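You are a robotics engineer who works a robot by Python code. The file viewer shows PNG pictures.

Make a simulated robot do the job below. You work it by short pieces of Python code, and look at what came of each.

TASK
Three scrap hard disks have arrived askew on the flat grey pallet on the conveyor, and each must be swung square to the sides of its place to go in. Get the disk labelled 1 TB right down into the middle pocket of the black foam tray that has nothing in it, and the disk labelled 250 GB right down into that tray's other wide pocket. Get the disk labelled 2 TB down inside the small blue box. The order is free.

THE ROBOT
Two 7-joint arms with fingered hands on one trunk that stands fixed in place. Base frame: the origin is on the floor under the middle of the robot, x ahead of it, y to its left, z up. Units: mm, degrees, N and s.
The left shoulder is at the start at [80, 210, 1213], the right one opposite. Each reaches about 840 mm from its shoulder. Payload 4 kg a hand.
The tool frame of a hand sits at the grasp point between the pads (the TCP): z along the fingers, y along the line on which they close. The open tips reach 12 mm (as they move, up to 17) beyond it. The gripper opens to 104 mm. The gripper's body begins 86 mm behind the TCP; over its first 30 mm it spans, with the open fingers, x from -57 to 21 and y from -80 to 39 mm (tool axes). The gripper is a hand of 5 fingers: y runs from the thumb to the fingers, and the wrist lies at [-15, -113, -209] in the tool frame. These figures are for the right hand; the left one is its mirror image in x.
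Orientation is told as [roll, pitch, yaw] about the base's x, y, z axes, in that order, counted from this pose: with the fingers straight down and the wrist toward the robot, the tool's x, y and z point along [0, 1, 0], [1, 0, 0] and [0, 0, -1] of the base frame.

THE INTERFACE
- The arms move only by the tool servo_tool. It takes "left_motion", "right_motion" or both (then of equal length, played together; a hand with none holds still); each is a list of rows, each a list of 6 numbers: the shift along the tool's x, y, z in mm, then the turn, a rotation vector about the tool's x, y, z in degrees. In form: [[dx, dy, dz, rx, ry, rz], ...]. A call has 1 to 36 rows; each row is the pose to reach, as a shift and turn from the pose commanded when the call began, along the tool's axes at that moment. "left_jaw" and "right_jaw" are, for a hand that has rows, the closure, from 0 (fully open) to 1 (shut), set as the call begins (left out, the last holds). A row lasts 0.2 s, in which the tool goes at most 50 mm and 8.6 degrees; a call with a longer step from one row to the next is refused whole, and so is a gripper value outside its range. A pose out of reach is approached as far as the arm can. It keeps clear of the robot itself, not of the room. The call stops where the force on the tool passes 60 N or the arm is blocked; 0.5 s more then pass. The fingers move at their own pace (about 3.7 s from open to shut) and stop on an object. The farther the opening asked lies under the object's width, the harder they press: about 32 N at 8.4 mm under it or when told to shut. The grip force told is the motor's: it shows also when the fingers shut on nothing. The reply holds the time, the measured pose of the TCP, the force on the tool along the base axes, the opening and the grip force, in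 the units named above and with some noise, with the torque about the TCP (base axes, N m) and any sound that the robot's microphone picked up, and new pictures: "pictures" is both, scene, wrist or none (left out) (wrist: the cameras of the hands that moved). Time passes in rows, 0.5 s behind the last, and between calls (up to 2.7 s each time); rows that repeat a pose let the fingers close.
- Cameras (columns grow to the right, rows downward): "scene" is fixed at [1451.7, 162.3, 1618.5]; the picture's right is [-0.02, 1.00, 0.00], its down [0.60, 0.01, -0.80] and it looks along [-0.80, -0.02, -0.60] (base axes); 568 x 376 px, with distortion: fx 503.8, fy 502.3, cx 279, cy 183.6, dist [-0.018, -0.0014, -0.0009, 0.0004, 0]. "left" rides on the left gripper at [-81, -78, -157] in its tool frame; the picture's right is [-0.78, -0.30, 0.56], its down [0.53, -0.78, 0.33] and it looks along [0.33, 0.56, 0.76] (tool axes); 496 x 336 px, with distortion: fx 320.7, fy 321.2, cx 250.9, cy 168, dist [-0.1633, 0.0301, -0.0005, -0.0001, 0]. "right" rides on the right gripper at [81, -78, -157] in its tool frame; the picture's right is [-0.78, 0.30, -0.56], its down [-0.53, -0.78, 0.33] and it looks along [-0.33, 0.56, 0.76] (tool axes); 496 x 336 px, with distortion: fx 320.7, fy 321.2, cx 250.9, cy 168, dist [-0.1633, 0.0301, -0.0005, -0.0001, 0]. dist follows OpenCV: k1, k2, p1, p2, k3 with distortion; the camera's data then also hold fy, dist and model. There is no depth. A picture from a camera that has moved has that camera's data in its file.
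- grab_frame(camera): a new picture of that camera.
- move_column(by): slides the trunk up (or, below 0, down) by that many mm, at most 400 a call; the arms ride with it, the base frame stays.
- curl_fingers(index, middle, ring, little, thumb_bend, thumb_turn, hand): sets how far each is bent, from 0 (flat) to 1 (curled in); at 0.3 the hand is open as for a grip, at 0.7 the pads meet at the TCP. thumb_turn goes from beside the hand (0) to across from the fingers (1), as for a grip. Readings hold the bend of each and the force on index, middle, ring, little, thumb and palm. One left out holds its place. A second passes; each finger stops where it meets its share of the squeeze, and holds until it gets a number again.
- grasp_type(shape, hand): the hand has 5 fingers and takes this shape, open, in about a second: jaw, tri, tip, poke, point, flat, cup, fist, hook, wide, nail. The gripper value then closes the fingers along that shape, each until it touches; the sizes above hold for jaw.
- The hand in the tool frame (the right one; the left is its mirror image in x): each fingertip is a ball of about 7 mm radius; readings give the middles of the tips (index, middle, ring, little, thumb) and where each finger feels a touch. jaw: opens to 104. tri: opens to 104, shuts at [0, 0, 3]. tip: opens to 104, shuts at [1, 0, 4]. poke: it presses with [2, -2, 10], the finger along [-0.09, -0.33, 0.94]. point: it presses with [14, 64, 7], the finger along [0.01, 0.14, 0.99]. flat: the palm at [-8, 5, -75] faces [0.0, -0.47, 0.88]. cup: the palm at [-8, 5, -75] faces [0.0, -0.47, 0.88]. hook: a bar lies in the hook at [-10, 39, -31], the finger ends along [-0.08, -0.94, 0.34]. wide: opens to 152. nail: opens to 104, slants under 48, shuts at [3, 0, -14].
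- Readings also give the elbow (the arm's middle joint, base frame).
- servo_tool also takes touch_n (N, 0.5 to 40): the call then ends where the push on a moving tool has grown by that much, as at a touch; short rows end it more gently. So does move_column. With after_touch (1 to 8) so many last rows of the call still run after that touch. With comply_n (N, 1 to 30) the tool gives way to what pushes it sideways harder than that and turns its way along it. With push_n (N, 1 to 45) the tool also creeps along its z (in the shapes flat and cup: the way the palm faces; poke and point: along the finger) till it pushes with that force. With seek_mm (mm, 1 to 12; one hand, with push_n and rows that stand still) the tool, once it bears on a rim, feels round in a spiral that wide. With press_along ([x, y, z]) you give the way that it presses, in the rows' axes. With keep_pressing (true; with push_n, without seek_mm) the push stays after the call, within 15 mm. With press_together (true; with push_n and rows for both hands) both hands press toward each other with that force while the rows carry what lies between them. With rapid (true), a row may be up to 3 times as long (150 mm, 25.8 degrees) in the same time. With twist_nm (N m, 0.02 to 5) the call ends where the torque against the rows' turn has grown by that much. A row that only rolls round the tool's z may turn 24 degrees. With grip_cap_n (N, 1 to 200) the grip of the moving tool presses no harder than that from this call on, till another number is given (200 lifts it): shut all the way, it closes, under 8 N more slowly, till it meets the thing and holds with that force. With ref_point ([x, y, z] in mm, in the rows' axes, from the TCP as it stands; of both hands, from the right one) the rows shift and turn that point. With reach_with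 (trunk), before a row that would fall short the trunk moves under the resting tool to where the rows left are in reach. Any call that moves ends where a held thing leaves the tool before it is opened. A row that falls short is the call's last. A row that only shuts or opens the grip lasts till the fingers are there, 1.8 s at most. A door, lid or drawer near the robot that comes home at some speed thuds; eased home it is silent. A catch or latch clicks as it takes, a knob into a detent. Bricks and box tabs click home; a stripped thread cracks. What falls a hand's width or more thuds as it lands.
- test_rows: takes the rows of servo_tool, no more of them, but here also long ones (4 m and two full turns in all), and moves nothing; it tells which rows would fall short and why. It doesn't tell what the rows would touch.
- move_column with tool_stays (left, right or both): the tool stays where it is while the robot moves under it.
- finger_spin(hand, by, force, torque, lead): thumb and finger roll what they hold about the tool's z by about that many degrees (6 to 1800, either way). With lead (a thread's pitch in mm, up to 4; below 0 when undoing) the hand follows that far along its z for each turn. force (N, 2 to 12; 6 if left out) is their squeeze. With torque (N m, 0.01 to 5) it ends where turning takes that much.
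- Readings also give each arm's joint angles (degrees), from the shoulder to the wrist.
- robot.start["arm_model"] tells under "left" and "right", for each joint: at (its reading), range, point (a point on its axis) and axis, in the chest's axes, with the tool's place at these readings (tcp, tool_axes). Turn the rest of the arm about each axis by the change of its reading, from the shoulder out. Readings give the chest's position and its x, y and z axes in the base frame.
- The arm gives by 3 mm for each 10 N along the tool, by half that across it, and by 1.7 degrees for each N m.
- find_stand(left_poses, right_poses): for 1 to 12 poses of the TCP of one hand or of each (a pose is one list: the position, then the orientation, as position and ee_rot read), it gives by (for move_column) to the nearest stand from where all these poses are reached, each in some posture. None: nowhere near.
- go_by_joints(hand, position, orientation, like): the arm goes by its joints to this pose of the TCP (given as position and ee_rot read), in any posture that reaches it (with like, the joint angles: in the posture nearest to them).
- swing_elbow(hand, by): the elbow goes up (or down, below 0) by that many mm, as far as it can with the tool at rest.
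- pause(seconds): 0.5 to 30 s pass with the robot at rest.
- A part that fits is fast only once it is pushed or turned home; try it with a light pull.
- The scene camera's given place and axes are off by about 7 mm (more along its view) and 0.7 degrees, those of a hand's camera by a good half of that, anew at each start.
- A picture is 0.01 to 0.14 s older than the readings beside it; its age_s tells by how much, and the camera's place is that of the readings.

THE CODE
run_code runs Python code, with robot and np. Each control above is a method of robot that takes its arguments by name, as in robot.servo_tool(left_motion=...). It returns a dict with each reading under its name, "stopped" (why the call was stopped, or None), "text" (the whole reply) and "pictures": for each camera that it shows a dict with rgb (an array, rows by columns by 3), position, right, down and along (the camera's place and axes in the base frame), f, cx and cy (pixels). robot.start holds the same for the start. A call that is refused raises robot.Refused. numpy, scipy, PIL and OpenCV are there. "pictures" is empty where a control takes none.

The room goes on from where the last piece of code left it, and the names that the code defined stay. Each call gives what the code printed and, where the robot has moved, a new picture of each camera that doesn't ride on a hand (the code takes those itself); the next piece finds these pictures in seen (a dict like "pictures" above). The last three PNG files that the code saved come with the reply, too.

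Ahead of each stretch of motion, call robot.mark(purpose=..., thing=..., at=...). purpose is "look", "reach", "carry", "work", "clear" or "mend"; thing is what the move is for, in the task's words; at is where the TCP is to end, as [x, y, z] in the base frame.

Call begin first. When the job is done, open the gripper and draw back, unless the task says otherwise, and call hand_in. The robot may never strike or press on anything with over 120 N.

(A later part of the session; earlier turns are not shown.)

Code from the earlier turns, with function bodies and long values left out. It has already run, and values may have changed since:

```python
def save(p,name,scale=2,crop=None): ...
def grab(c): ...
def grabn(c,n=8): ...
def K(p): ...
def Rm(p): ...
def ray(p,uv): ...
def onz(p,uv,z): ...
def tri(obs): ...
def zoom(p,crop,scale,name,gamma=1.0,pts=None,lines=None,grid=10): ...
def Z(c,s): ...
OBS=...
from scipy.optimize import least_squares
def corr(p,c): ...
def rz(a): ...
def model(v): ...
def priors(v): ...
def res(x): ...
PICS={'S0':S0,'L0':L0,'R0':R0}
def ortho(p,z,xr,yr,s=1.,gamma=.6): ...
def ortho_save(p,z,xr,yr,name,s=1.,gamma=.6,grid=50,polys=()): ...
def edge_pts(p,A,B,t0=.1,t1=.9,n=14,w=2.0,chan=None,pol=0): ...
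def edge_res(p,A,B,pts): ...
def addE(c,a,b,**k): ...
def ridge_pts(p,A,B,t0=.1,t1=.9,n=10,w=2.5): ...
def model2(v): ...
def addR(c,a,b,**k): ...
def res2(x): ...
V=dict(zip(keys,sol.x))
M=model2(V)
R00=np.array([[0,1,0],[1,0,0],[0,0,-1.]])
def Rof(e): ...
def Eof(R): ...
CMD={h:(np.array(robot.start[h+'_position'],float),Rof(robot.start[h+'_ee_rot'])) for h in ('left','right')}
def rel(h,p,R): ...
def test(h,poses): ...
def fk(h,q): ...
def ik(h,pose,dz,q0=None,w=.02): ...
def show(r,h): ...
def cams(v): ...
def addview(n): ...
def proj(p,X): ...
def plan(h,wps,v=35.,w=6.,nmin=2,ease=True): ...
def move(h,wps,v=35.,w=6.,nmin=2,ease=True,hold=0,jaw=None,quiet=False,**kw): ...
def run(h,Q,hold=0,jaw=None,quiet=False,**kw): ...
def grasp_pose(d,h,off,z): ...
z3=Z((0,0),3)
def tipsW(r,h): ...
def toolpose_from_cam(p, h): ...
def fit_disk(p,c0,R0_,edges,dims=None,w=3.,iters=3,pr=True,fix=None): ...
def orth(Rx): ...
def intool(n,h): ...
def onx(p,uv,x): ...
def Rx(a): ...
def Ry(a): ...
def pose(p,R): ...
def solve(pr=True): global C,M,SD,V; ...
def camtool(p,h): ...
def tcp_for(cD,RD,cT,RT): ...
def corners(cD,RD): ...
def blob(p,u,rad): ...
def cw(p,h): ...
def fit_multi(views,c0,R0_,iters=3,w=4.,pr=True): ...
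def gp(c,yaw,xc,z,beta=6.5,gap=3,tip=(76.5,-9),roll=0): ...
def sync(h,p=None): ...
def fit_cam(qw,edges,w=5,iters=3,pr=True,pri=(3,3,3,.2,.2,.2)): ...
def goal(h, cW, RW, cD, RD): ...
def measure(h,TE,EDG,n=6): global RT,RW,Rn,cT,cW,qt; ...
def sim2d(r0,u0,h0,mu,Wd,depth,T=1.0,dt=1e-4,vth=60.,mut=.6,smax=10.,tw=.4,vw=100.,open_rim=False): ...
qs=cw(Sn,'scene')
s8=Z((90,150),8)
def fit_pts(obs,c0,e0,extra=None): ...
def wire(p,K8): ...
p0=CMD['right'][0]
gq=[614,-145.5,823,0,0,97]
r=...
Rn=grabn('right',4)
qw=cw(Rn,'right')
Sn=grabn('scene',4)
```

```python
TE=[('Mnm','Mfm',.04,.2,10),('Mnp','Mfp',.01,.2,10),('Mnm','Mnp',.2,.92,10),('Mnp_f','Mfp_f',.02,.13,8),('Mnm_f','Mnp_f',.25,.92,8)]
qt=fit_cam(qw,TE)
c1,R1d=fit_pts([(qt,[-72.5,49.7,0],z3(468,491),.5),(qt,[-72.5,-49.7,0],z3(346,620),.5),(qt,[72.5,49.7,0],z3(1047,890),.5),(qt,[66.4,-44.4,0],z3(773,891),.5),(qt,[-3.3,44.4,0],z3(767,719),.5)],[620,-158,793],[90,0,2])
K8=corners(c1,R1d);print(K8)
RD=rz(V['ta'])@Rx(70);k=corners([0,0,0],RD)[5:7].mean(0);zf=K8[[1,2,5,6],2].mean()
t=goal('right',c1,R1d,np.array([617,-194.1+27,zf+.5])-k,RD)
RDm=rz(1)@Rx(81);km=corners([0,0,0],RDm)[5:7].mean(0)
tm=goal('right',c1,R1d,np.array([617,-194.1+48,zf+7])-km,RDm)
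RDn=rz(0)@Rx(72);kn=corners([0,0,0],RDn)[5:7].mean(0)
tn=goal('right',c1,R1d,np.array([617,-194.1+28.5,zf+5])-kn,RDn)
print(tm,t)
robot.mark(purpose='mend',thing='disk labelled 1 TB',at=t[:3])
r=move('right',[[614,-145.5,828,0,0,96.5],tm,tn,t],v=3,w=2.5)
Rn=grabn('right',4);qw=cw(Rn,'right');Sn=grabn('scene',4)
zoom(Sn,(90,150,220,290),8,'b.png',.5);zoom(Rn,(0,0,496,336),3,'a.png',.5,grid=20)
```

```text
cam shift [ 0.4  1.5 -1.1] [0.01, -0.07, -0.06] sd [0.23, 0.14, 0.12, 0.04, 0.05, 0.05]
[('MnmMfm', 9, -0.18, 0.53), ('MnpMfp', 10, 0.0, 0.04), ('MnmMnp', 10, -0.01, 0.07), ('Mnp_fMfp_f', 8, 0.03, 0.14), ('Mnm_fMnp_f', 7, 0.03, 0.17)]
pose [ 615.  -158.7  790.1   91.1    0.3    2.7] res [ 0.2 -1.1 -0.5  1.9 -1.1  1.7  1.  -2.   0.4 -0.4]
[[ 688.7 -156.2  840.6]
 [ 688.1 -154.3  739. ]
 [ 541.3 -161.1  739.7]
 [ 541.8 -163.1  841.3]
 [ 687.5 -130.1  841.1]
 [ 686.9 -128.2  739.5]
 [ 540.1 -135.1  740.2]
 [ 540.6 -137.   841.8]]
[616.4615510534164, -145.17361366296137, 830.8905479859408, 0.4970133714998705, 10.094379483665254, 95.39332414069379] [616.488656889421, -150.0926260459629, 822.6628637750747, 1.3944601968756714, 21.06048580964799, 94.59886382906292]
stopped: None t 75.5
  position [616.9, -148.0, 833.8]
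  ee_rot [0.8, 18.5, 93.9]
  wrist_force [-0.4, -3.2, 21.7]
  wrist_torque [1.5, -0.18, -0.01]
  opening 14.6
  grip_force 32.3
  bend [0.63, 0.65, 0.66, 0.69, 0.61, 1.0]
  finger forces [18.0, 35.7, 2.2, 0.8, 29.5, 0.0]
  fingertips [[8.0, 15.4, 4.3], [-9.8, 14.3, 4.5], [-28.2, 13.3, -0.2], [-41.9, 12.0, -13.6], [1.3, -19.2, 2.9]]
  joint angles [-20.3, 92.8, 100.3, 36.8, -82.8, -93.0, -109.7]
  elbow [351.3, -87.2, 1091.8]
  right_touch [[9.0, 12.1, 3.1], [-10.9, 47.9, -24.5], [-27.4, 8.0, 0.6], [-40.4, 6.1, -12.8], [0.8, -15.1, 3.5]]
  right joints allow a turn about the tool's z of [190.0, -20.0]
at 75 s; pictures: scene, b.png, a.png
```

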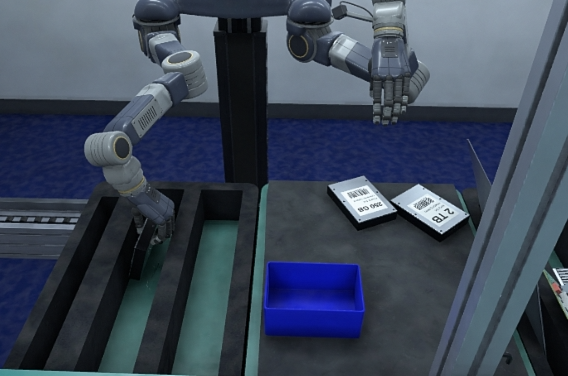

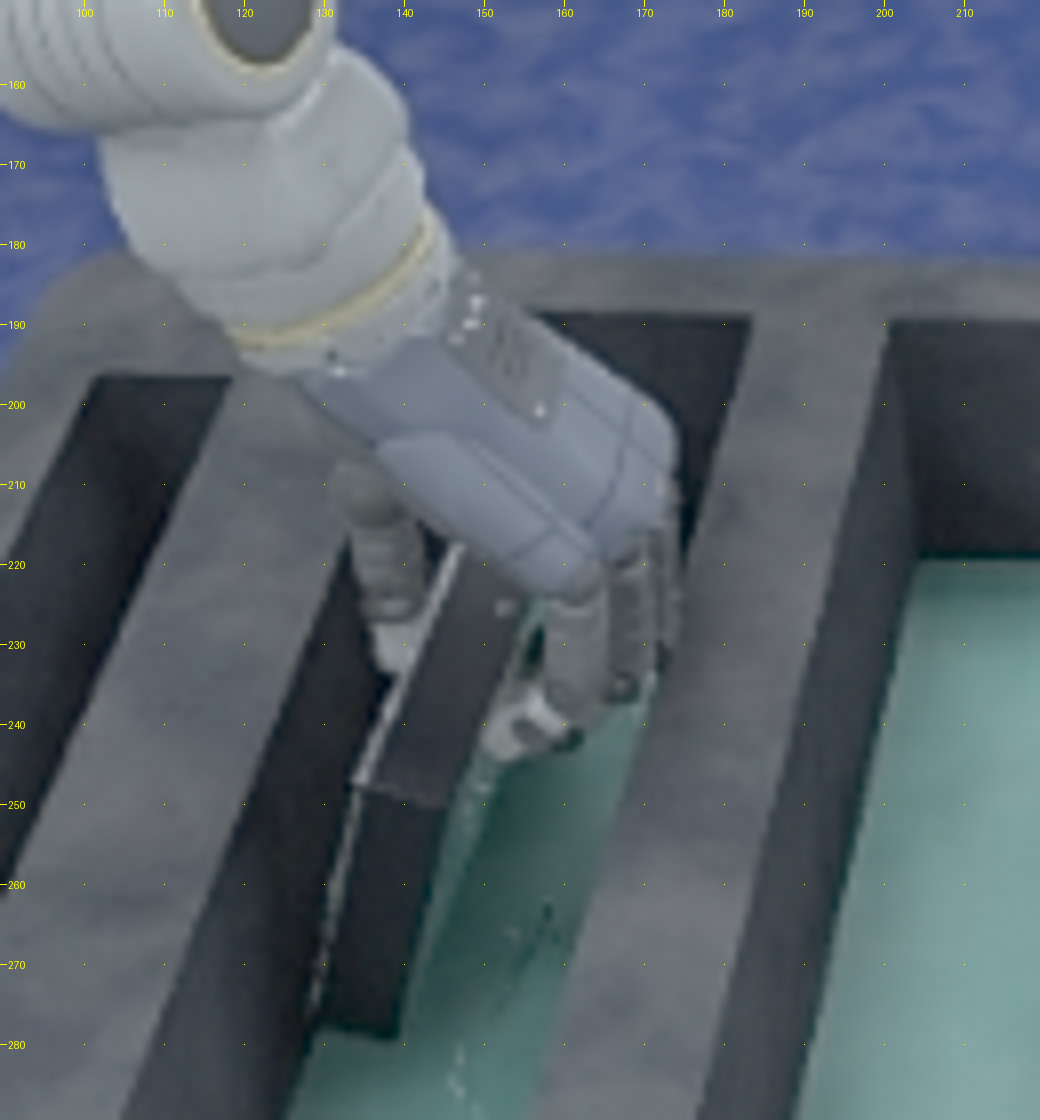

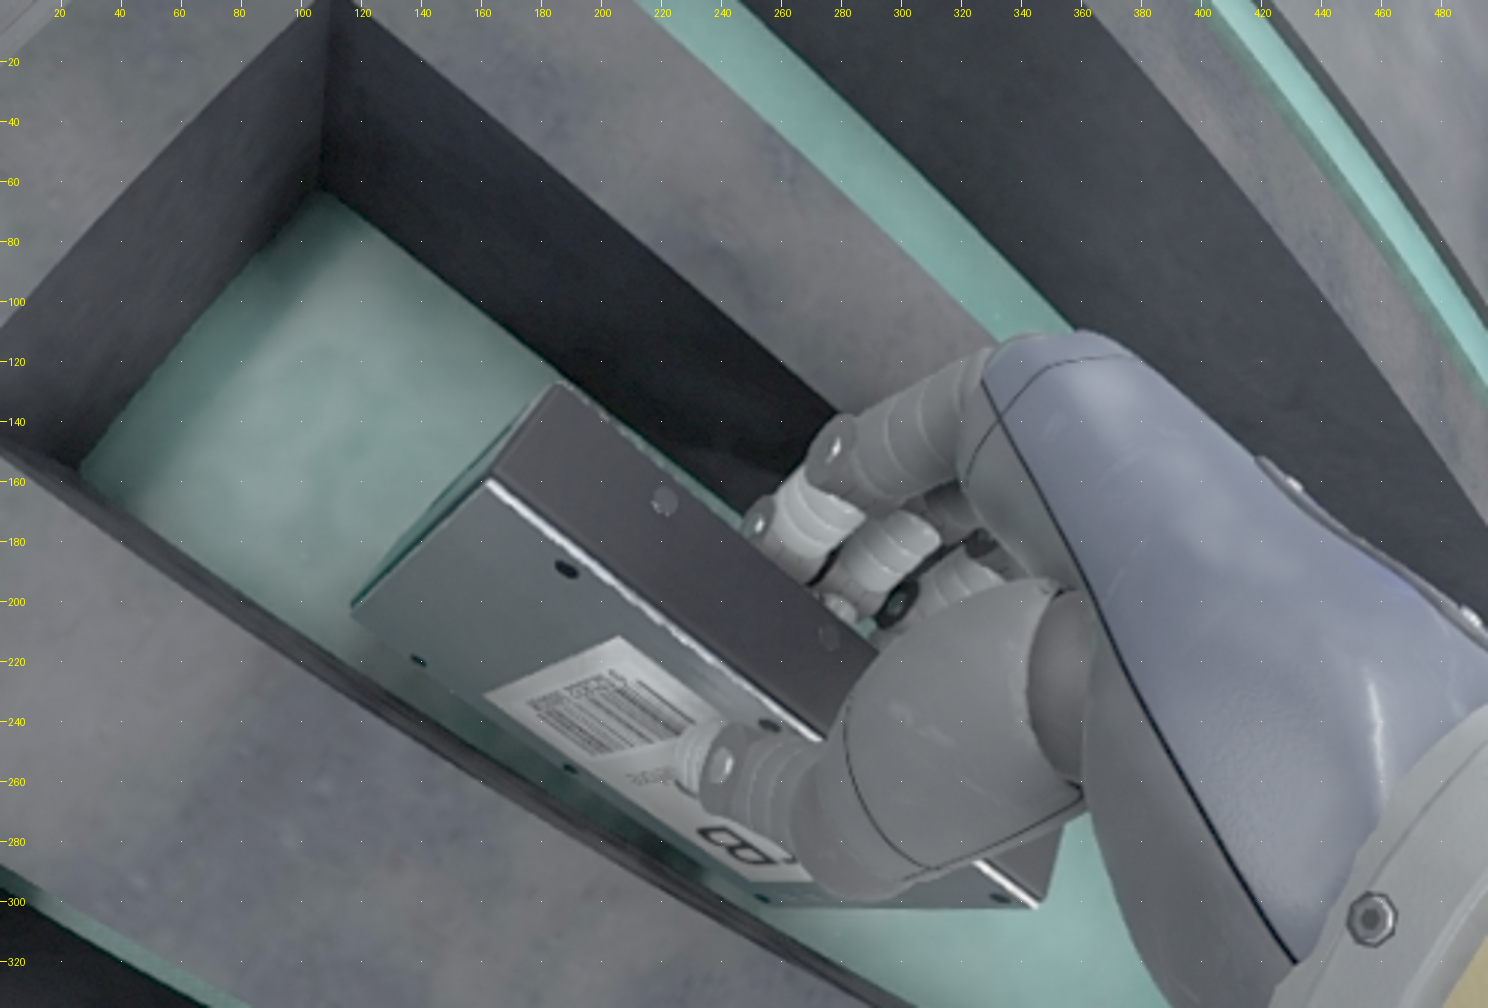

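```python
TE=[('Mnm','Mfm',.06,.25,10),('Mnp','Mfp',.05,.2,10),('Mnm','Mnp',.3,.8,8),('Mnp_f','Mfp_f',.02,.13,8),('Mnm_f','Mnp_f',.15,.92,8)]
qt=fit_cam(qw,TE)
c1,R1d=fit_pts([(qt,[-72.5,49.7,0],z3(487,484),.5),(qt,[-72.5,-49.7,0],z3(352,608),.5),(qt,[72.5,49.7,0],z3(1036,911),.5),(qt,[66.4,-44.4,0],z3(762,898),.5),(qt,[-3.3,44.4,0],z3(769,724),.5),(qs,[72.5,49.7,0],s8(353,783),.4)],[620,-158,793],[72,0,-2])
K8=corners(c1,R1d);print(K8)
p_,R_=toolpose_from_cam(Rn,'right');print(p_,Eof(R_),p_+R_@[-10.9,47.9,-24.5])
```

```text
cam shift [-1.2  0.6  0.1] [-0.09, -0.01, 0.46] sd [0.22, 0.17, 0.09, 0.05, 0.05, 0.04]
[('MnmMfm', 10, -0.0, 0.06), ('MnpMfp', 10, 0.0, 0.07), ('MnmMnp', 8, -0.0, 0.03), ('Mnp_fMfp_f', 8, 0.0, 0.08), ('Mnm_fMnp_f', 7, 0.09, 0.41)]
pose [ 618.7 -170.6  807.1   72.8   -0.2   -2.8] res [-0.4 -1.5 -0.6  1.  -0.4  1.2  1.1 -1.   0.3  0.6  0.5  2. ]
[[ 692.6 -159.2  855.9]
 [ 691.5 -189.2  758.8]
 [ 544.7 -181.9  758.3]
 [ 545.8 -152.   855.4]
 [ 693.9 -134.3  848.2]
 [ 692.8 -164.3  751.1]
 [ 545.9 -157.   750.6]
 [ 547.1 -127.   847.7]]
[ 617.1 -147.9  832.6] [ 0.7 18.5 93.9] [624.6 -94.1 840.5]
at 75 s; pictures: none, as the robot has not moved
```

```python
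RD=rz(V['ta'])@Rx(73.3);dR=RD@R1d.T
t1=pose(c1+[0,-6.5,2]+dR@(p_-c1),orth(dR@R_));t2=list(t1);t2[2]-=13
print(t1)
r=move('right',[t1],v=4,quiet=True);print(r['right_wrist_force'])
r=move('right',[t2],v=2.5,touch_n=4)
```

```text
[616.0622441113965, -154.6966206448908, 834.755427894467, 0.8267928932447104, 17.98581538693364, 96.79196048753128]
[-0.1, 0.3, -4.7]
stopped: None t 78.7
  position [615.2, -154.2, 821.4]
  ee_rot [1.1, 18.2, 96.7]
  wrist_force [0.0, 1.2, -1.4]
  wrist_torque [0.03, -0.06, 0.04]
  opening 14.7
  grip_force 32.2
  bend [0.63, 0.64, 0.66, 0.69, 0.61, 1.0]
  finger forces [18.0, 8.4, 3.1, 0.7, 29.2, 0.0]
  fingertips [[8.9, 16.3, 3.9], [-9.8, 14.2, 4.6], [-27.7, 13.8, -0.1], [-41.9, 12.0, -13.6], [1.3, -19.2, 2.9]]
  joint angles [-19.6, 91.6, 100.0, 36.9, -82.0, -93.6, -113.2]
  elbow [354.9, -90.3, 1085.5]
  right_touch [[8.9, 12.1, 4.1], [-9.9, 9.8, 4.1], [-27.5, 7.8, -0.4], [-41.9, 5.1, -13.1], [1.4, -15.0, 3.8]]
  right joints allow a turn about the tool's z of [200.0, -20.0]
at 79 s; pictures: scene
```

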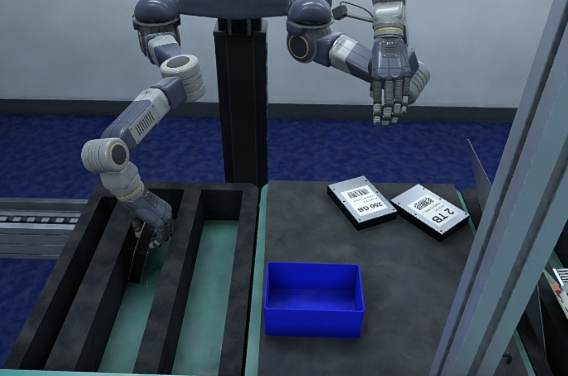

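```python
robot.mark(purpose='clear',thing='disk labelled 1 TB',at=[t2[0],t2[1]+22,t2[2]+50])
e=t2[3:]
Q=[[t2[0],t2[1]+dy,t2[2]+dz]+e for dy,dz in [(0,0),(0,0),(0,0),(0,0),(0,1),(0,4),(1,8),(3,12),(6,16),(10,20),(15,24),(19,29),(22,36),(22,44),(22,50)]]
r=run('right',Q,jaw=.77);print(r['text'][-150:])
Sn=grabn('scene',4);Rn=grabn('right',4);qw=cw(Rn,'right');Sn=grabn('scene',6)
zoom(Sn,(90,170,220,300),8,'b.png',.5);zoom(Rn,(0,0,496,336),3,'a.png',.5,grid=20)
```

```text
stopped: None t 83.0
  position [614.6, -131.7, 870.6]
  ee_rot [1.2, 17.6, 96.7]
  wrist_force [-0.9, 0.2, -0.1]
  wrist_torque [-0.01, 0.02, -0.02]
  opening 35.9
  grip_force 0.0
  bend [0.57, 0.56, 0.56, 0.57, 0.55, 1.0]
  finger forces [0.1, 0.0, 0.0, 0.0, 0.0, 0.0]
  fingertips [[5.8, 24.0, 3.2], [-11.2, 25.3, 3.9], [-27.3, 26.2, 0.3], [-41.6, 26.9, -12.5], [0.2, -26.1, 2.6]]
  joint angles [-21.4, 96.5, 99.5, 36.1, -83.6, -97.3, -109.2]
  elbow [350.2, -82.8, 1109.5]
  right joints allow a turn about the tool's z of [200.0, -20.0]
ft (down, up): [-448.0, 392.0]
chest position: [3.9, 2.1, 1073.3]
chest axes: [[1.0, 0.0001, -0.0031], [-0.0001, 1.0, -0.0011], [0.0031, 0.0011, 1.0]]
at 83 s; pictures: scene, b.png, a.png
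```

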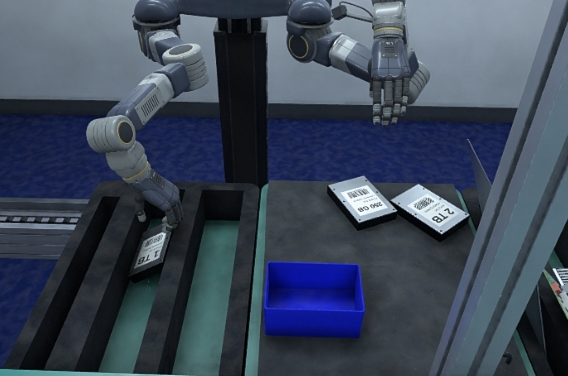

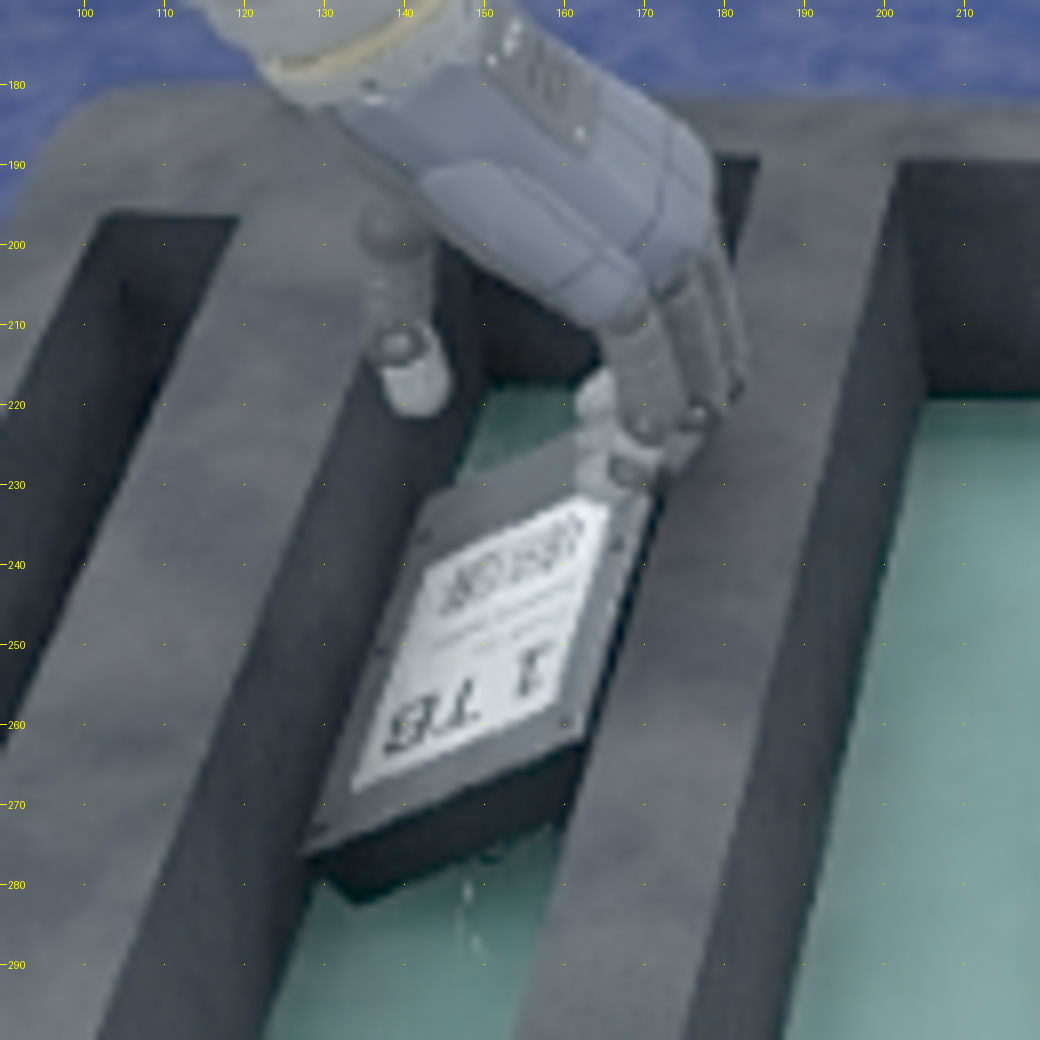

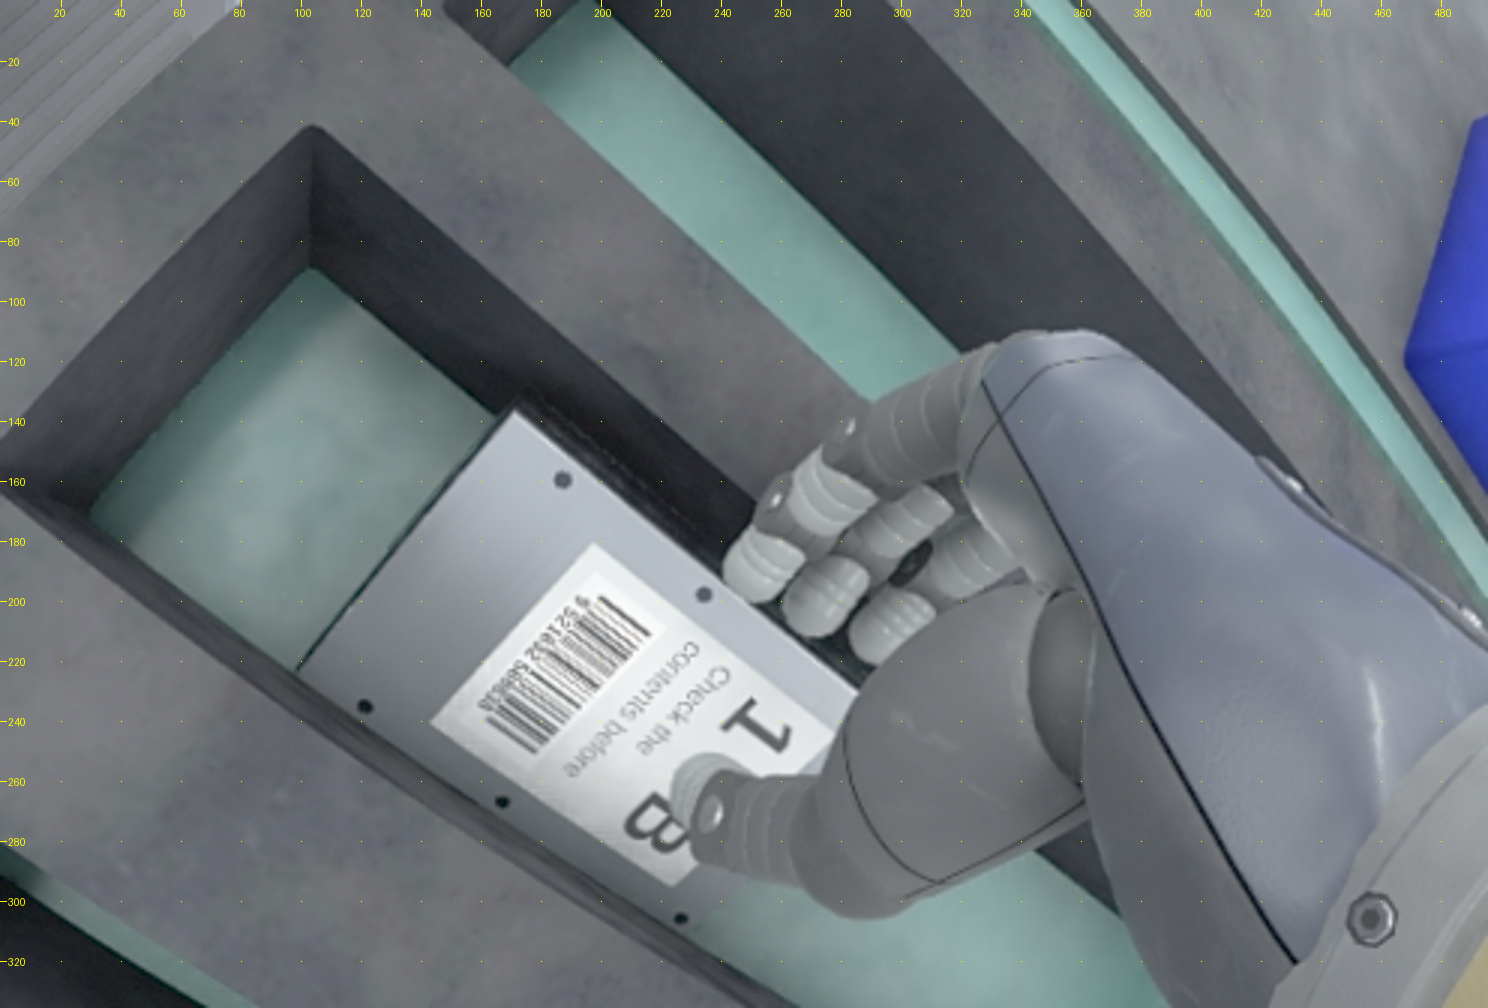

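```python
# tray pose from the scene camera
def tray_fit(Sn):
    global M
    qs=cw(Sn,'scene');ed=[('Wnp','Wfp',.03,.85,14),('Wnm','Wfm',.03,.85,14),('Mnp','Mfp',.5,.85,8),('Mnm','Mfm',.4,.85,10),('Wnp','Wnm',.1,.9,6),('Wnm_f','Wfm_f',.03,.7,12),('Wnm_f','Wnp_f',.1,.55,5)]
    EE=[(a,b,edge_pts(qs,M[a],M[b],t0,t1,n,w=2.5)) for a,b,t0,t1,n in ed]
    def vv(x):
        v=dict(V);v['ta']+=x[2]
        for k in('tx0','tx1'):v[k]+=x[0]
        for k in('w0','w1','m0','m1'):v[k]+=x[1]
        return v
    def f(x):
        M_=model2(vv(x));return np.concatenate([edge_res(qs,M_[a],M_[b],e) for a,b,e in EE])/.2
    s=least_squares(f,np.zeros(3),loss='soft_l1');print('tray moved',np.round(s.x,2).tolist(),s.fun.std());return vv(s.x)
V=tray_fit(Sn);M=model2(V)
qt=fit_cam(qw,[('Mnm','Mfm',.06,.25,10),('Mnp','Mfp',.02,.18,10),('Mnm','Mnp',.2,.9,8),('Mnp_f','Mfp_f',.02,.12,8),('Mnm_f','Mnp_f',.15,.92,8),('Wnm','Wfm',.06,.28,10)])
c1,R1d=fit_pts([(qt,[-52,44.4,0],z3(562,480),.5),(qt,[-52,-44.4,0],z3(365,707),.5),(qt,[-3.3,-44.4,0],z3(502,802),.5),(qt,[66.4,-44.4,0],z3(681,918),.5),(qt,[-3.3,44.4,0],z3(704,595),.5)],[620,-158,793],[35,0,0])
print(corners(c1,R1d))
cg=[V['xg'],V['yg']];yg=V['ag']-90
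g=gp(cg,yg,7,854.5,roll=-2,gap=4);print(g)
pre=[g[0],g[1],895]+g[3:]
print(test('left',[pre,g,pre,pose([640,27,900],rz(-90)@Rx(40)@Ry(8)@R00),pose([640,27,860],rz(-90)@Rx(40)@Ry(8)@R00)]))
park=[500,-330,960,0,0,45]
print(test('right',[[600,-150,920,0,12,90],park]))
print(ik('left',g,-140));print(ik('right',park,-140,r['right_joint angles']))
```

```text
tray moved [0.17, 1.61, -0.19] 0.5460402208160268
cam shift [-1.   2.5 -1.1] [-0.05, 0.11, 0.01] sd [0.24, 0.21, 0.1, 0.05, 0.05, 0.04]
[('MnmMfm', 10, -0.0, 0.09), ('MnpMfp', 10, 0.02, 0.04), ('MnmMnp', 8, -0.01, 0.03), ('Mnp_fMfp_f', 8, 0.01, 0.03), ('Mnm_fMnp_f', 8, 0.02, 0.11), ('WnmWfm', 10, 0.11, 0.46)]
pose [ 617.2 -148.8  787.8   31.6    0.2   -0.1] res [ 0.1  0.2 -0.3 -0.1  0.2 -0.1  0.   0.1 -0.1 -0.1]
[[ 690.9 -105.6  814.2]
 [ 690.6 -192.2  760.9]
 [ 543.6 -192.   761.5]
 [ 543.9 -105.5  814.7]
 [ 690.8  -92.   791.9]
 [ 690.5 -178.5  738.7]
 [ 543.5 -178.3  739.2]
 [ 543.8  -91.8  792.5]]
[516.7393076407825, 342.38342981389394, 854.5, -2.0129288549630613, 6.496023316535267, -65.31072787332938]
every row is in reach
left fingertips at the last pose, as now bent (base frame): [[642.0, -31.0, 848.0], [656.0, -32.0, 858.0], [667.0, -34.0, 872.0], [666.0, -34.0, 896.0], [636.0, 84.0, 865.0]]
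every row is in reach
right fingertips at the last pose, as now bent (base frame): [[512.0, -309.0, 954.0], [525.0, -320.0, 954.0], [537.0, -331.0, 958.0], [548.0, -341.0, 971.0], [481.0, -348.0, 955.0]]
(array([  50.1,   63.1,  -41.9,   68. ,   72.4, -105.5,  -59.4]), np.float64(0.01077627263940576), array([238.7, 417.7, 926.5]), array([ 499.9,  432.8, 1074.5]), np.float64(474.95326671791514))
(array([ -12.4,  112. ,   94.8,   84.2,  -78.6, -103.1, -112.1]), np.float64(0.006518891046535349), array([ 347.6, -132.4, 1188.5]), array([ 430.3, -420.8, 1169.2]), np.float64(418.4516715882275))
at 83 s; pictures: scene
```

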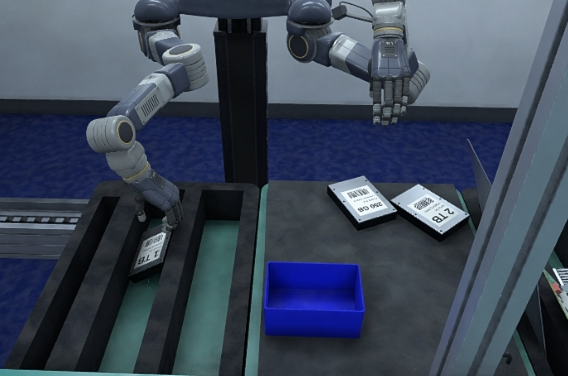

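```python
def resample(Q,n):
    if len(Q)>=n: return Q
    return np.vstack([Q]+[Q[-1:]]*(n-len(Q)))
robot.mark(purpose='clear',thing='disk labelled 1 TB',at=[550,-280,940])
r=move('right',[[608,-140,905,0,15,93],[550,-280,940,0,0,70]],v=30,w=6,jaw=.35,quiet=True);print(r['stopped'],r['right_position'],r['right_elbow'])
robot.mark(purpose='reach',thing='disk labelled 250 GB',at=g[:3])
sync('left')
r=robot.grasp_type(shape='wide',hand='left')
r=move('left',[pre],v=25,w=6,jaw=.08)
Ln=grabn('left',10);PICS['L4']=Ln;addview('L4');C=cams(V)
ls=[proj(C['L4'],np.linspace(M[a],M[b],10)) for a,b in [('gC','gD'),('gA','gD'),('gC','gB'),('gA','gB')]]
zoom(Ln,(0,0,496,336),3,'a.png',.6,grid=20,lines=ls)
```

```text
None [551.3, -282.0, 939.7] [354.1, -142.9, 1171.8]
sync [ 481.5  343.5 1086.6] [ 0.2  0.2 -0.1]
stopped: None t 90.4
  position [516.7, 341.1, 895.6]
  ee_rot [-2.2, 6.2, -65.1]
  wrist_force [0.3, 0.1, -0.4]
  wrist_torque [0.01, 0.02, -0.03]
  opening 140.2
  grip_force 0.1
  bend [0.19, 0.2, 0.18, 0.07, 0.0, 1.0]
  finger forces [0.0, 0.1, 0.0, 0.1, 0.0, 0.1]
  fingertips [[-5.7, 76.3, -9.2], [10.9, 77.0, -7.7], [28.3, 78.5, -11.7], [43.9, 72.5, -31.5], [0.4, -77.9, -9.1]]
  joint angles [54.7, 73.5, -52.4, 68.3, 86.8, -101.7, -54.3]
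  elbow [232.7, 451.3, 977.3]
  left joints allow a turn about the tool's z of [50.0, -220.0]
at 90 s; pictures: scene, a.png
```

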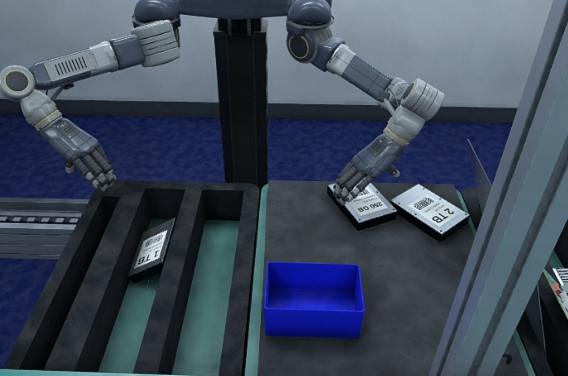

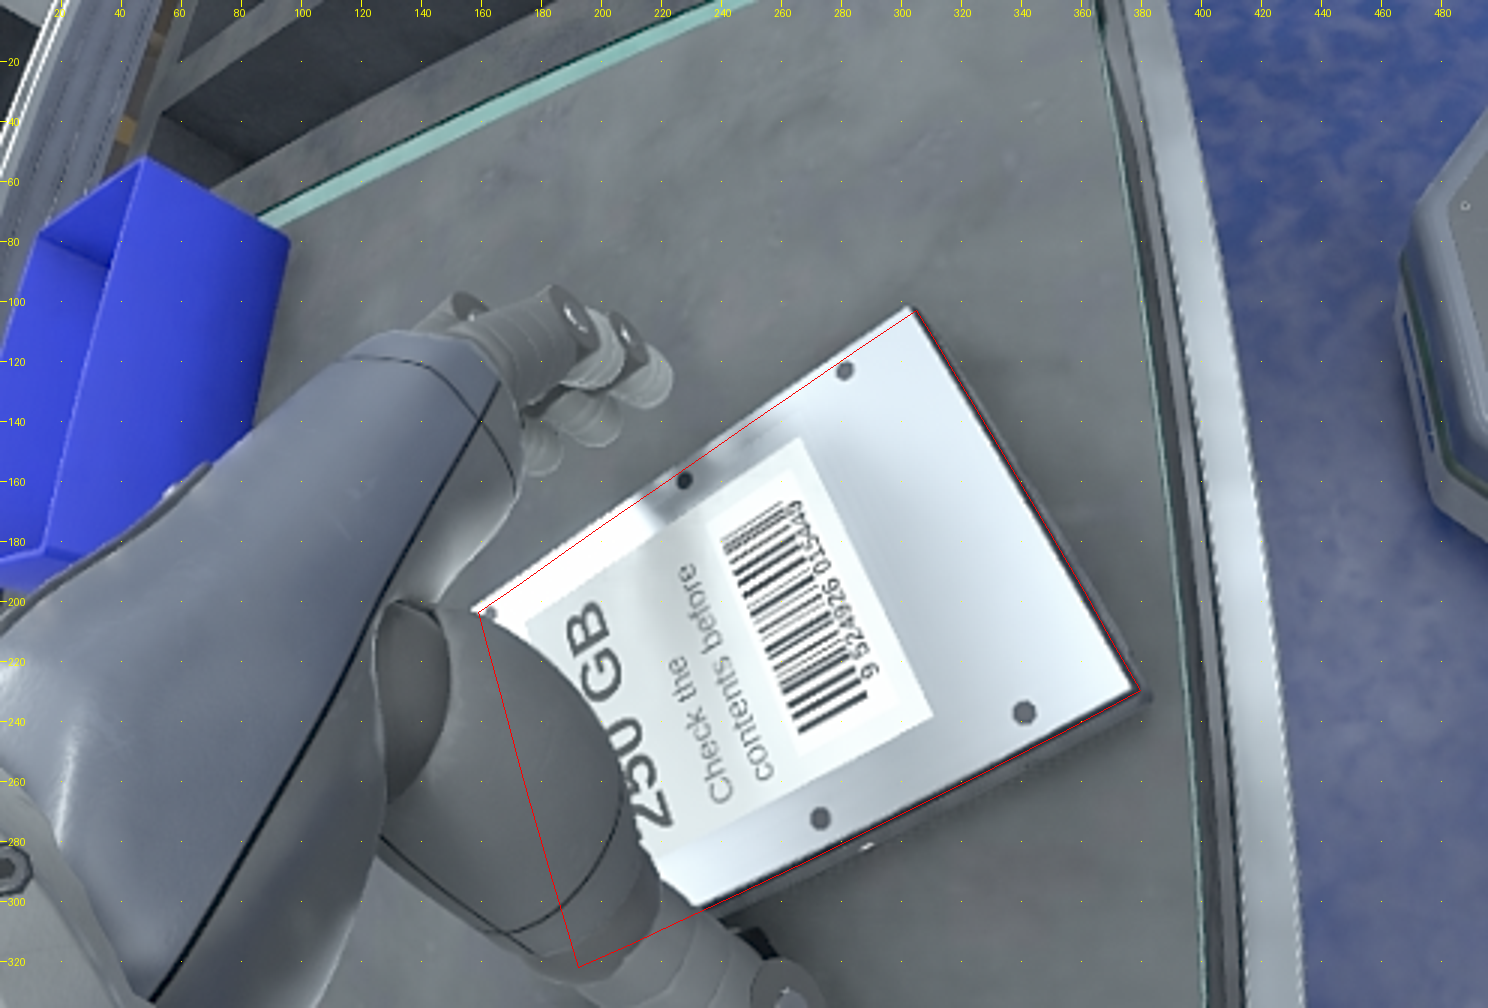

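```python
for k,u in {'gB':(471,608),'gC':(908,305),'gD':(1132,688)}.items(): OBS[k]['L4']=z3(*u)
for n in ('R3','R4','R6','R7','R8','R9','L3'):
    for i in range(6): V.pop(n+'_'+str(i),None)
KEEP=dict(PICS)
for n in ('R3','R4','R6','R7','R8','R9','L3'): PICS.pop(n)
solve(False)
addE('L4','gC','gD',n=12);addE('L4','gC','gB',n=12);addE('L4','gD','gA',t1=.65,n=12)
solve()
V=tray_fit(grabn('scene'));M=model2(V)
g=gp([V['xg'],V['yg']],V['ag']-90,8,854.5,roll=-2,gap=4);print(g)
r=move('left',[[g[0],g[1],880]+g[3:],[g[0],g[1],864]+g[3:]],v=6,touch_n=3,quiet=True);print(r['stopped'])
if not r['stopped']:
    r=move('left',[g],v=2.5,touch_n=2.5,ease=False)
```

```text
L4 gC gD 12 0.24 0.06
L4 gC gB 12 0.13 0.14
L4 gD gA 12 -0.38 0.21
dl 144.54±0.38, dw 99.18±0.27, zt 874.75±3.37, dh 23.21±1.38, x1 529.65±0.89, y1 180.33±0.80, a1 -19.99±0.15, xg 529.82±0.91, yg 330.75±0.89, ag 24.88±0.15, x2 560.04±1.09, y2 480.62±1.12, a2 39.83±0.19, bx 841.19±1.27, by 209.38±1.12, ba -0.52±0.18, bl 170.65±0.47, bw 109.58±0.54, bz 925.98±3.36, tz 841.55±3.43, tf 742.41±3.51, ta -0.05±0.15, tx0 469.58±1.06, tx1 1009.72±1.95, w0 50.15±0.95, w1 -52.74±1.05, m0 -93.79±1.11, m1 -193.75±1.28, S0 0.18±2.45, S1 -1.78±3.01, S2 19.07±3.28, S3 0.42±0.07, S4 0.14±0.12, S5 0.41±0.09, L0 2.12±1.81, L1 -0.97±1.48, L2 -3.26±2.77, L3 0.27±0.14, L4 -0.21±0.11, L5 -0.05±0.13, R0 -2.56±2.06, R1 0.27±1.29, R2 -7.98±2.59, R3 0.05±0.11, R4 -0.08±0.08, R5 -0.11±0.12, bt 2.68±0.68
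L0 1B 1C 0.19 0.03
S0 2B 2C -0.28 0.04
R0 Wnp Wnm -0.35 0.85
L1 1B 1C 0.28 0.0
R1 Wnp Wnm -0.35 0.71
R1 Mnm_f Mfm_f 0.02 0.2
R2 Wnp Wfp -0.19 0.7
W 102.88966183407348 M 99.95649054879007
tray moved [0.18, 1.62, -0.2] 0.5524493726579773
[516.1563792894791, 341.1992896824523, 854.5, -2.0129288549630613, 6.496023316535267, -65.34741575672533]
None
stopped: stopped in row 4 (left hand): the force on the tool changed by as much as was asked; the commanded pose now lies on the row's line, as far along as the tool got t 93.8
  position [516.9, 338.0, 857.8]
  ee_rot [-2.2, 6.2, -65.1]
  wrist_force [-0.1, -0.6, 0.5]
  wrist_torque [-0.05, -0.06, -0.01]
  opening 140.0
  grip_force 0.1
  bend [0.19, 0.2, 0.18, 0.07, 0.0, 1.0]
  finger forces [0.0, 0.6, 0.0, 0.0, 0.1, 0.0]
  fingertips [[-5.7, 76.3, -9.2], [10.9, 77.0, -7.7], [28.3, 78.5, -11.7], [43.9, 72.5, -31.5], [0.4, -77.9, -9.1]]
  joint angles [55.3, 68.8, -54.0, 69.3, 83.8, -98.9, -56.5]
  elbow [222.2, 445.9, 954.1]
  left_touch [None, [16.0, 81.6, -0.6], None, None, None]
  left joints allow a turn about the tool's z of [60.0, -230.0]
  stopped in row 4 (left hand) the force on the tool changed by as much as was asked; the commanded pose now lies on the row's line, as far along as the tool got
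at 94 s; pictures: scene
```

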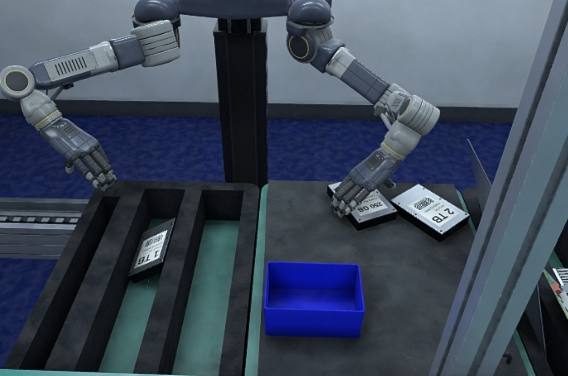

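```python
sync('left')
r=robot.curl_fingers(thumb_bend=.8,hand='left');show(r,'left')
Ln=grabn('left',6)
p0=CMD['left'][0].copy();e0=list(Eof(CMD['left'][1]))
robot.mark(purpose='carry',thing='disk labelled 250 GB',at=[640,27,900])
if r['left_finger forces'][4]>12:
    r=move('left',[list(p0+[0,0,10])+e0,list(p0+[8,-35,20])+e0],v=6)
Ln=grabn('left',4);p_,R_=toolpose_from_cam(Ln,'left')
EDG=[('C','D',.06,.94,12),('C','B',.04,.3,8),('D','A',.04,.32,8),('D','A',.8,.96,6),('A','B',.04,.16,5)]
cT,RT,_=fit_multi([(camtool(Ln,'left'),EDG)],np.array([7.,26.7,-17]),R_.T@rz(V['ag']),w=7)
zoom(Ln,(0,0,496,336),3,'a.png',.6,grid=20,lines=wire(camtool(Ln,'left'),corners(cT,RT)))
```

```text
sync [516.6 340.2 858.1] [ -1.9   6.2 -65.2]
stopped: None t 95.0
  position [515.1, 343.7, 859.8]
  ee_rot [-2.1, 6.7, -64.9]
  wrist_force [-3.6, 5.2, 4.5]
  wrist_torque [0.38, 0.14, 0.11]
  opening 101.6
  grip_force 27.3
  bend [0.12, 0.16, 0.13, 0.07, 0.0, 1.0]
  finger forces [10.4, 5.0, 7.4, 0.1, 31.7, 0.0]
  fingertips [[-6.4, 84.4, -15.1], [11.2, 83.4, -10.1], [27.1, 82.8, -15.5], [43.9, 72.5, -31.5], [15.0, -28.6, 4.0]]
  joint angles [55.3, 69.2, -54.1, 69.0, 83.5, -99.3, -56.5]
  elbow [222.6, 445.7, 954.0]
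  left_mean force [-0.9, 2.14, 1.9]
  left_touch [[-7.1, 76.1, -24.9], [11.3, 78.1, -10.0], [28.2, 75.9, -22.6], None, [13.2, -24.8, -10.8]]
  right_mean force [-0.09, -0.17, 0.16]
stopped: None t 97.3
  position [523.8, 304.0, 877.1]
  ee_rot [-2.3, 6.6, -65.2]
  wrist_force [0.3, -0.2, -4.4]
  wrist_torque [0.1, 0.09, 0.0]
  opening 101.1
  grip_force 29.6
  bend [0.12, 0.16, 0.12, 0.06, 0.0, 1.0]
  finger forces [12.4, 6.7, 9.8, 0.9, 30.0, 0.1]
  fingertips [[-7.3, 84.7, -14.5], [11.5, 84.2, -10.9], [27.7, 83.9, -16.1], [43.6, 72.4, -33.0], [17.1, -27.3, 3.5]]
  joint angles [51.3, 70.4, -52.9, 71.5, 83.7, -99.3, -50.2]
  elbow [241.2, 436.1, 961.4]
  left_touch [[-6.9, 77.2, -25.3], [11.4, 79.3, -10.1], [28.5, 78.5, -24.9], [43.1, 73.7, -26.9], [14.9, -23.0, -9.2]]
  left joints allow a turn about the tool's z of [60.0, -220.0]
centre [  7.9  27.2 -18.8] euler [172.22, 3.37, 0.94] sd [0.06, 0.11, 0.14, 0.24, 0.21, 0.06]
[('CD', 12, 0.03), ('CB', 8, 0.1), ('DA', 8, 0.27), ('DA', 6, 0.09), ('AB', 5, 0.09)]
at 97 s; pictures: scene, a.png
```

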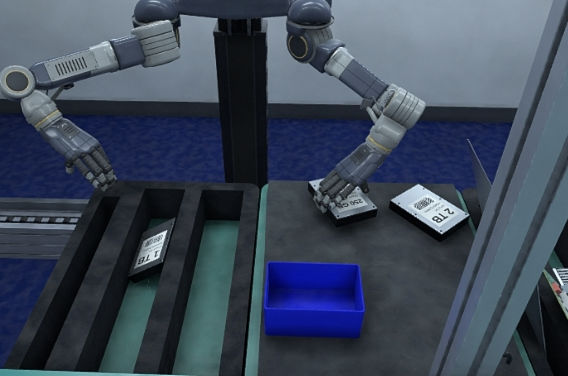

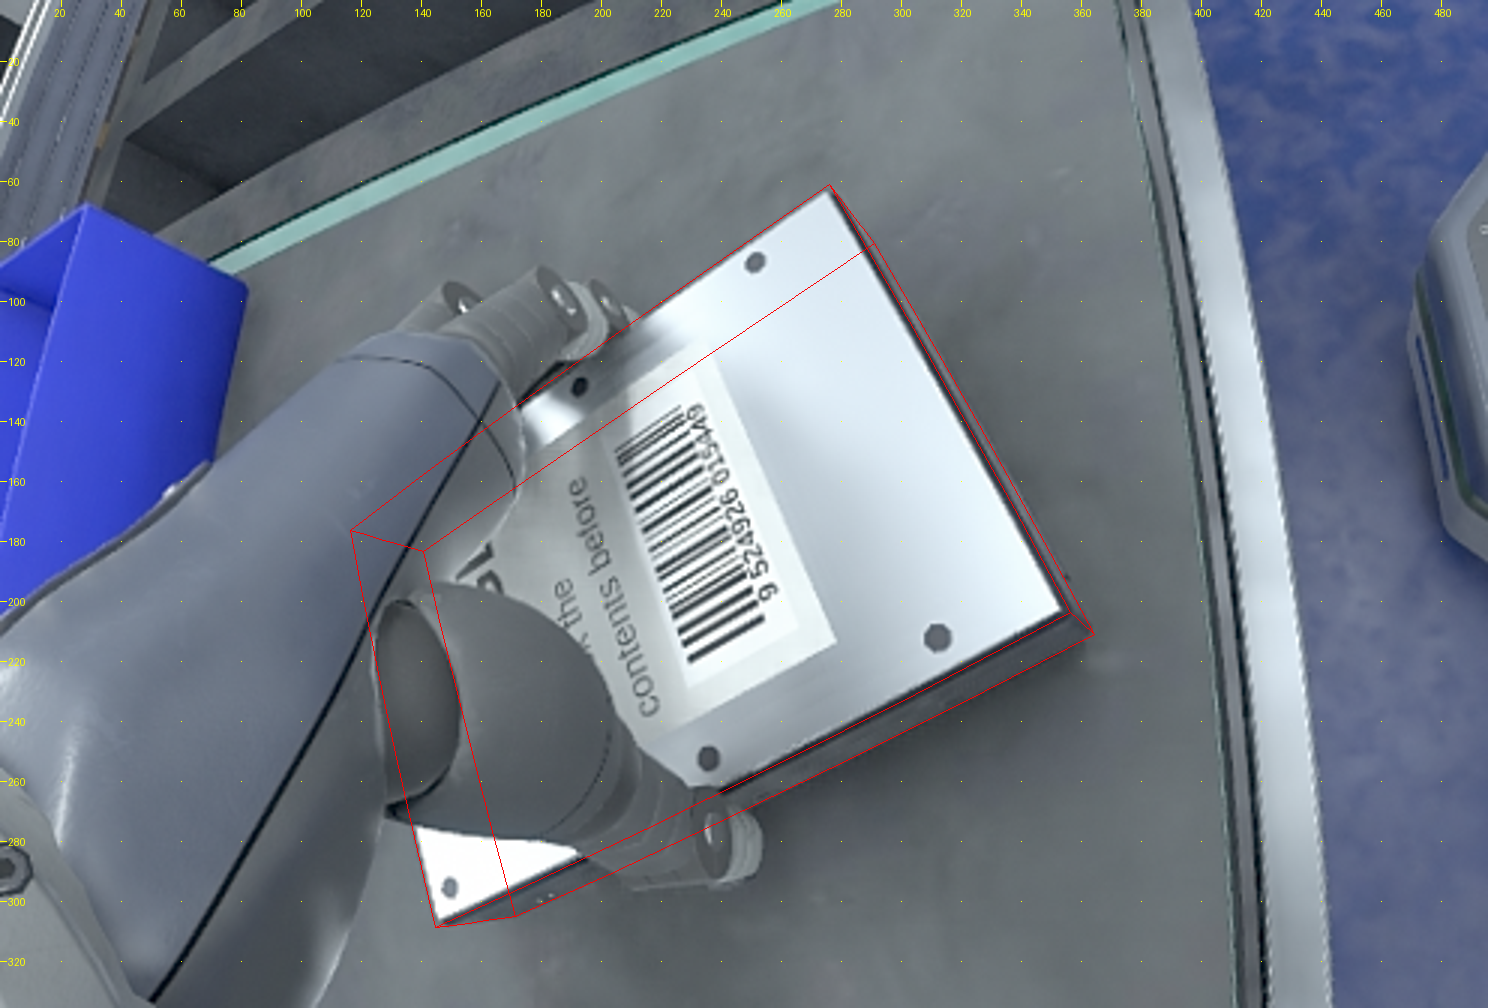

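```python
def wall(pk,x):
    return [float(np.interp(x,[M[pk+'n'+s][0],M[pk+'f'+s][0]],[M[pk+'n'+s][1],M[pk+'f'+s][1]])) for s in 'mp']
RD=rz(V['ta'])@Ry(-35)
cD=np.array([640,np.mean(wall('W',640)),0.]);cD[2]=V['tz']+9-corners(cD,RD)[:,2].min()
t=tcp_for(cD,RD,cT,RT)
RDm=rz(9)@Ry(-17);cm=np.array([595,130,0.]);cm[2]=868-corners(cm,RDm)[:,2].min()
tm=tcp_for(cm,RDm,cT,RT);print(tm,t)
robot.mark(purpose='carry',thing='disk labelled 250 GB',at=t[:3])
r=move('left',[tm,t],v=20,w=3.5)
Ln=grabn('left',8);qw=cw(Ln,'left')
cT,RT,_=fit_multi([(camtool(Ln,'left'),EDG)],cT,RT,w=6)
ls=[proj(qw,np.linspace(M[a],M[b],20)[:11]) for a,b in [('Wnm','Wfm'),('Wnp','Wfp'),('Mnp','Mfp')]]
zoom(Ln,(0,0,496,336),3,'a.png',.5,grid=20,lines=ls)
Rn=grabn('right',6);zoom(Rn,(0,0,496,336),3,'b.png',.5,grid=20)
```

```text
[585.705276366847, 158.19449927912822, 897.8774032133642, 13.895676235649162, 7.21283714869936, -77.79025410623557] [640.7119666661042, 29.88632915004714, 896.8520678112928, 31.96440988655772, 5.868464311044685, -84.963972062187]
stopped: None t 101.7
  position [641.5, 30.1, 895.6]
  ee_rot [31.8, 5.9, -85.0]
  wrist_force [0.0, 0.0, -4.2]
  wrist_torque [0.15, 0.03, -0.01]
  opening 101.1
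  grip_force 29.6
  bend [0.11, 0.16, 0.12, 0.06, 0.0, 1.0]
  finger forces [12.6, 6.8, 9.8, 0.7, 29.8, 0.0]
  fingertips [[-7.3, 84.7, -14.5], [11.5, 84.2, -10.9], [27.7, 83.9, -16.1], [43.6, 72.4, -33.0], [15.5, -27.4, 4.7]]
  joint angles [18.9, 73.4, -60.5, 72.1, 65.2, -68.5, -53.7]
  elbow [345.8, 318.1, 977.4]
  left_touch [[-8.2, 76.4, -25.3], [11.0, 78.2, -10.1], [28.0, 78.2, -24.8], [43.7, 74.6, -27.3], [14.3, -22.6, -9.4]]
  left joints allow a turn about the tool's z of [100.0, -220.0]
centre [  7.3  27.  -19.3] euler [172.55, 2.62, 0.69] sd [0.06, 0.11, 0.14, 0.24, 0.21, 0.07]
[('CD', 12, 0.07), ('CB', 8, 0.07), ('DA', 8, 0.2), ('DA', 6, 0.07), ('AB', 5, 0.08)]
at 102 s; pictures: scene, a.png, b.png
```

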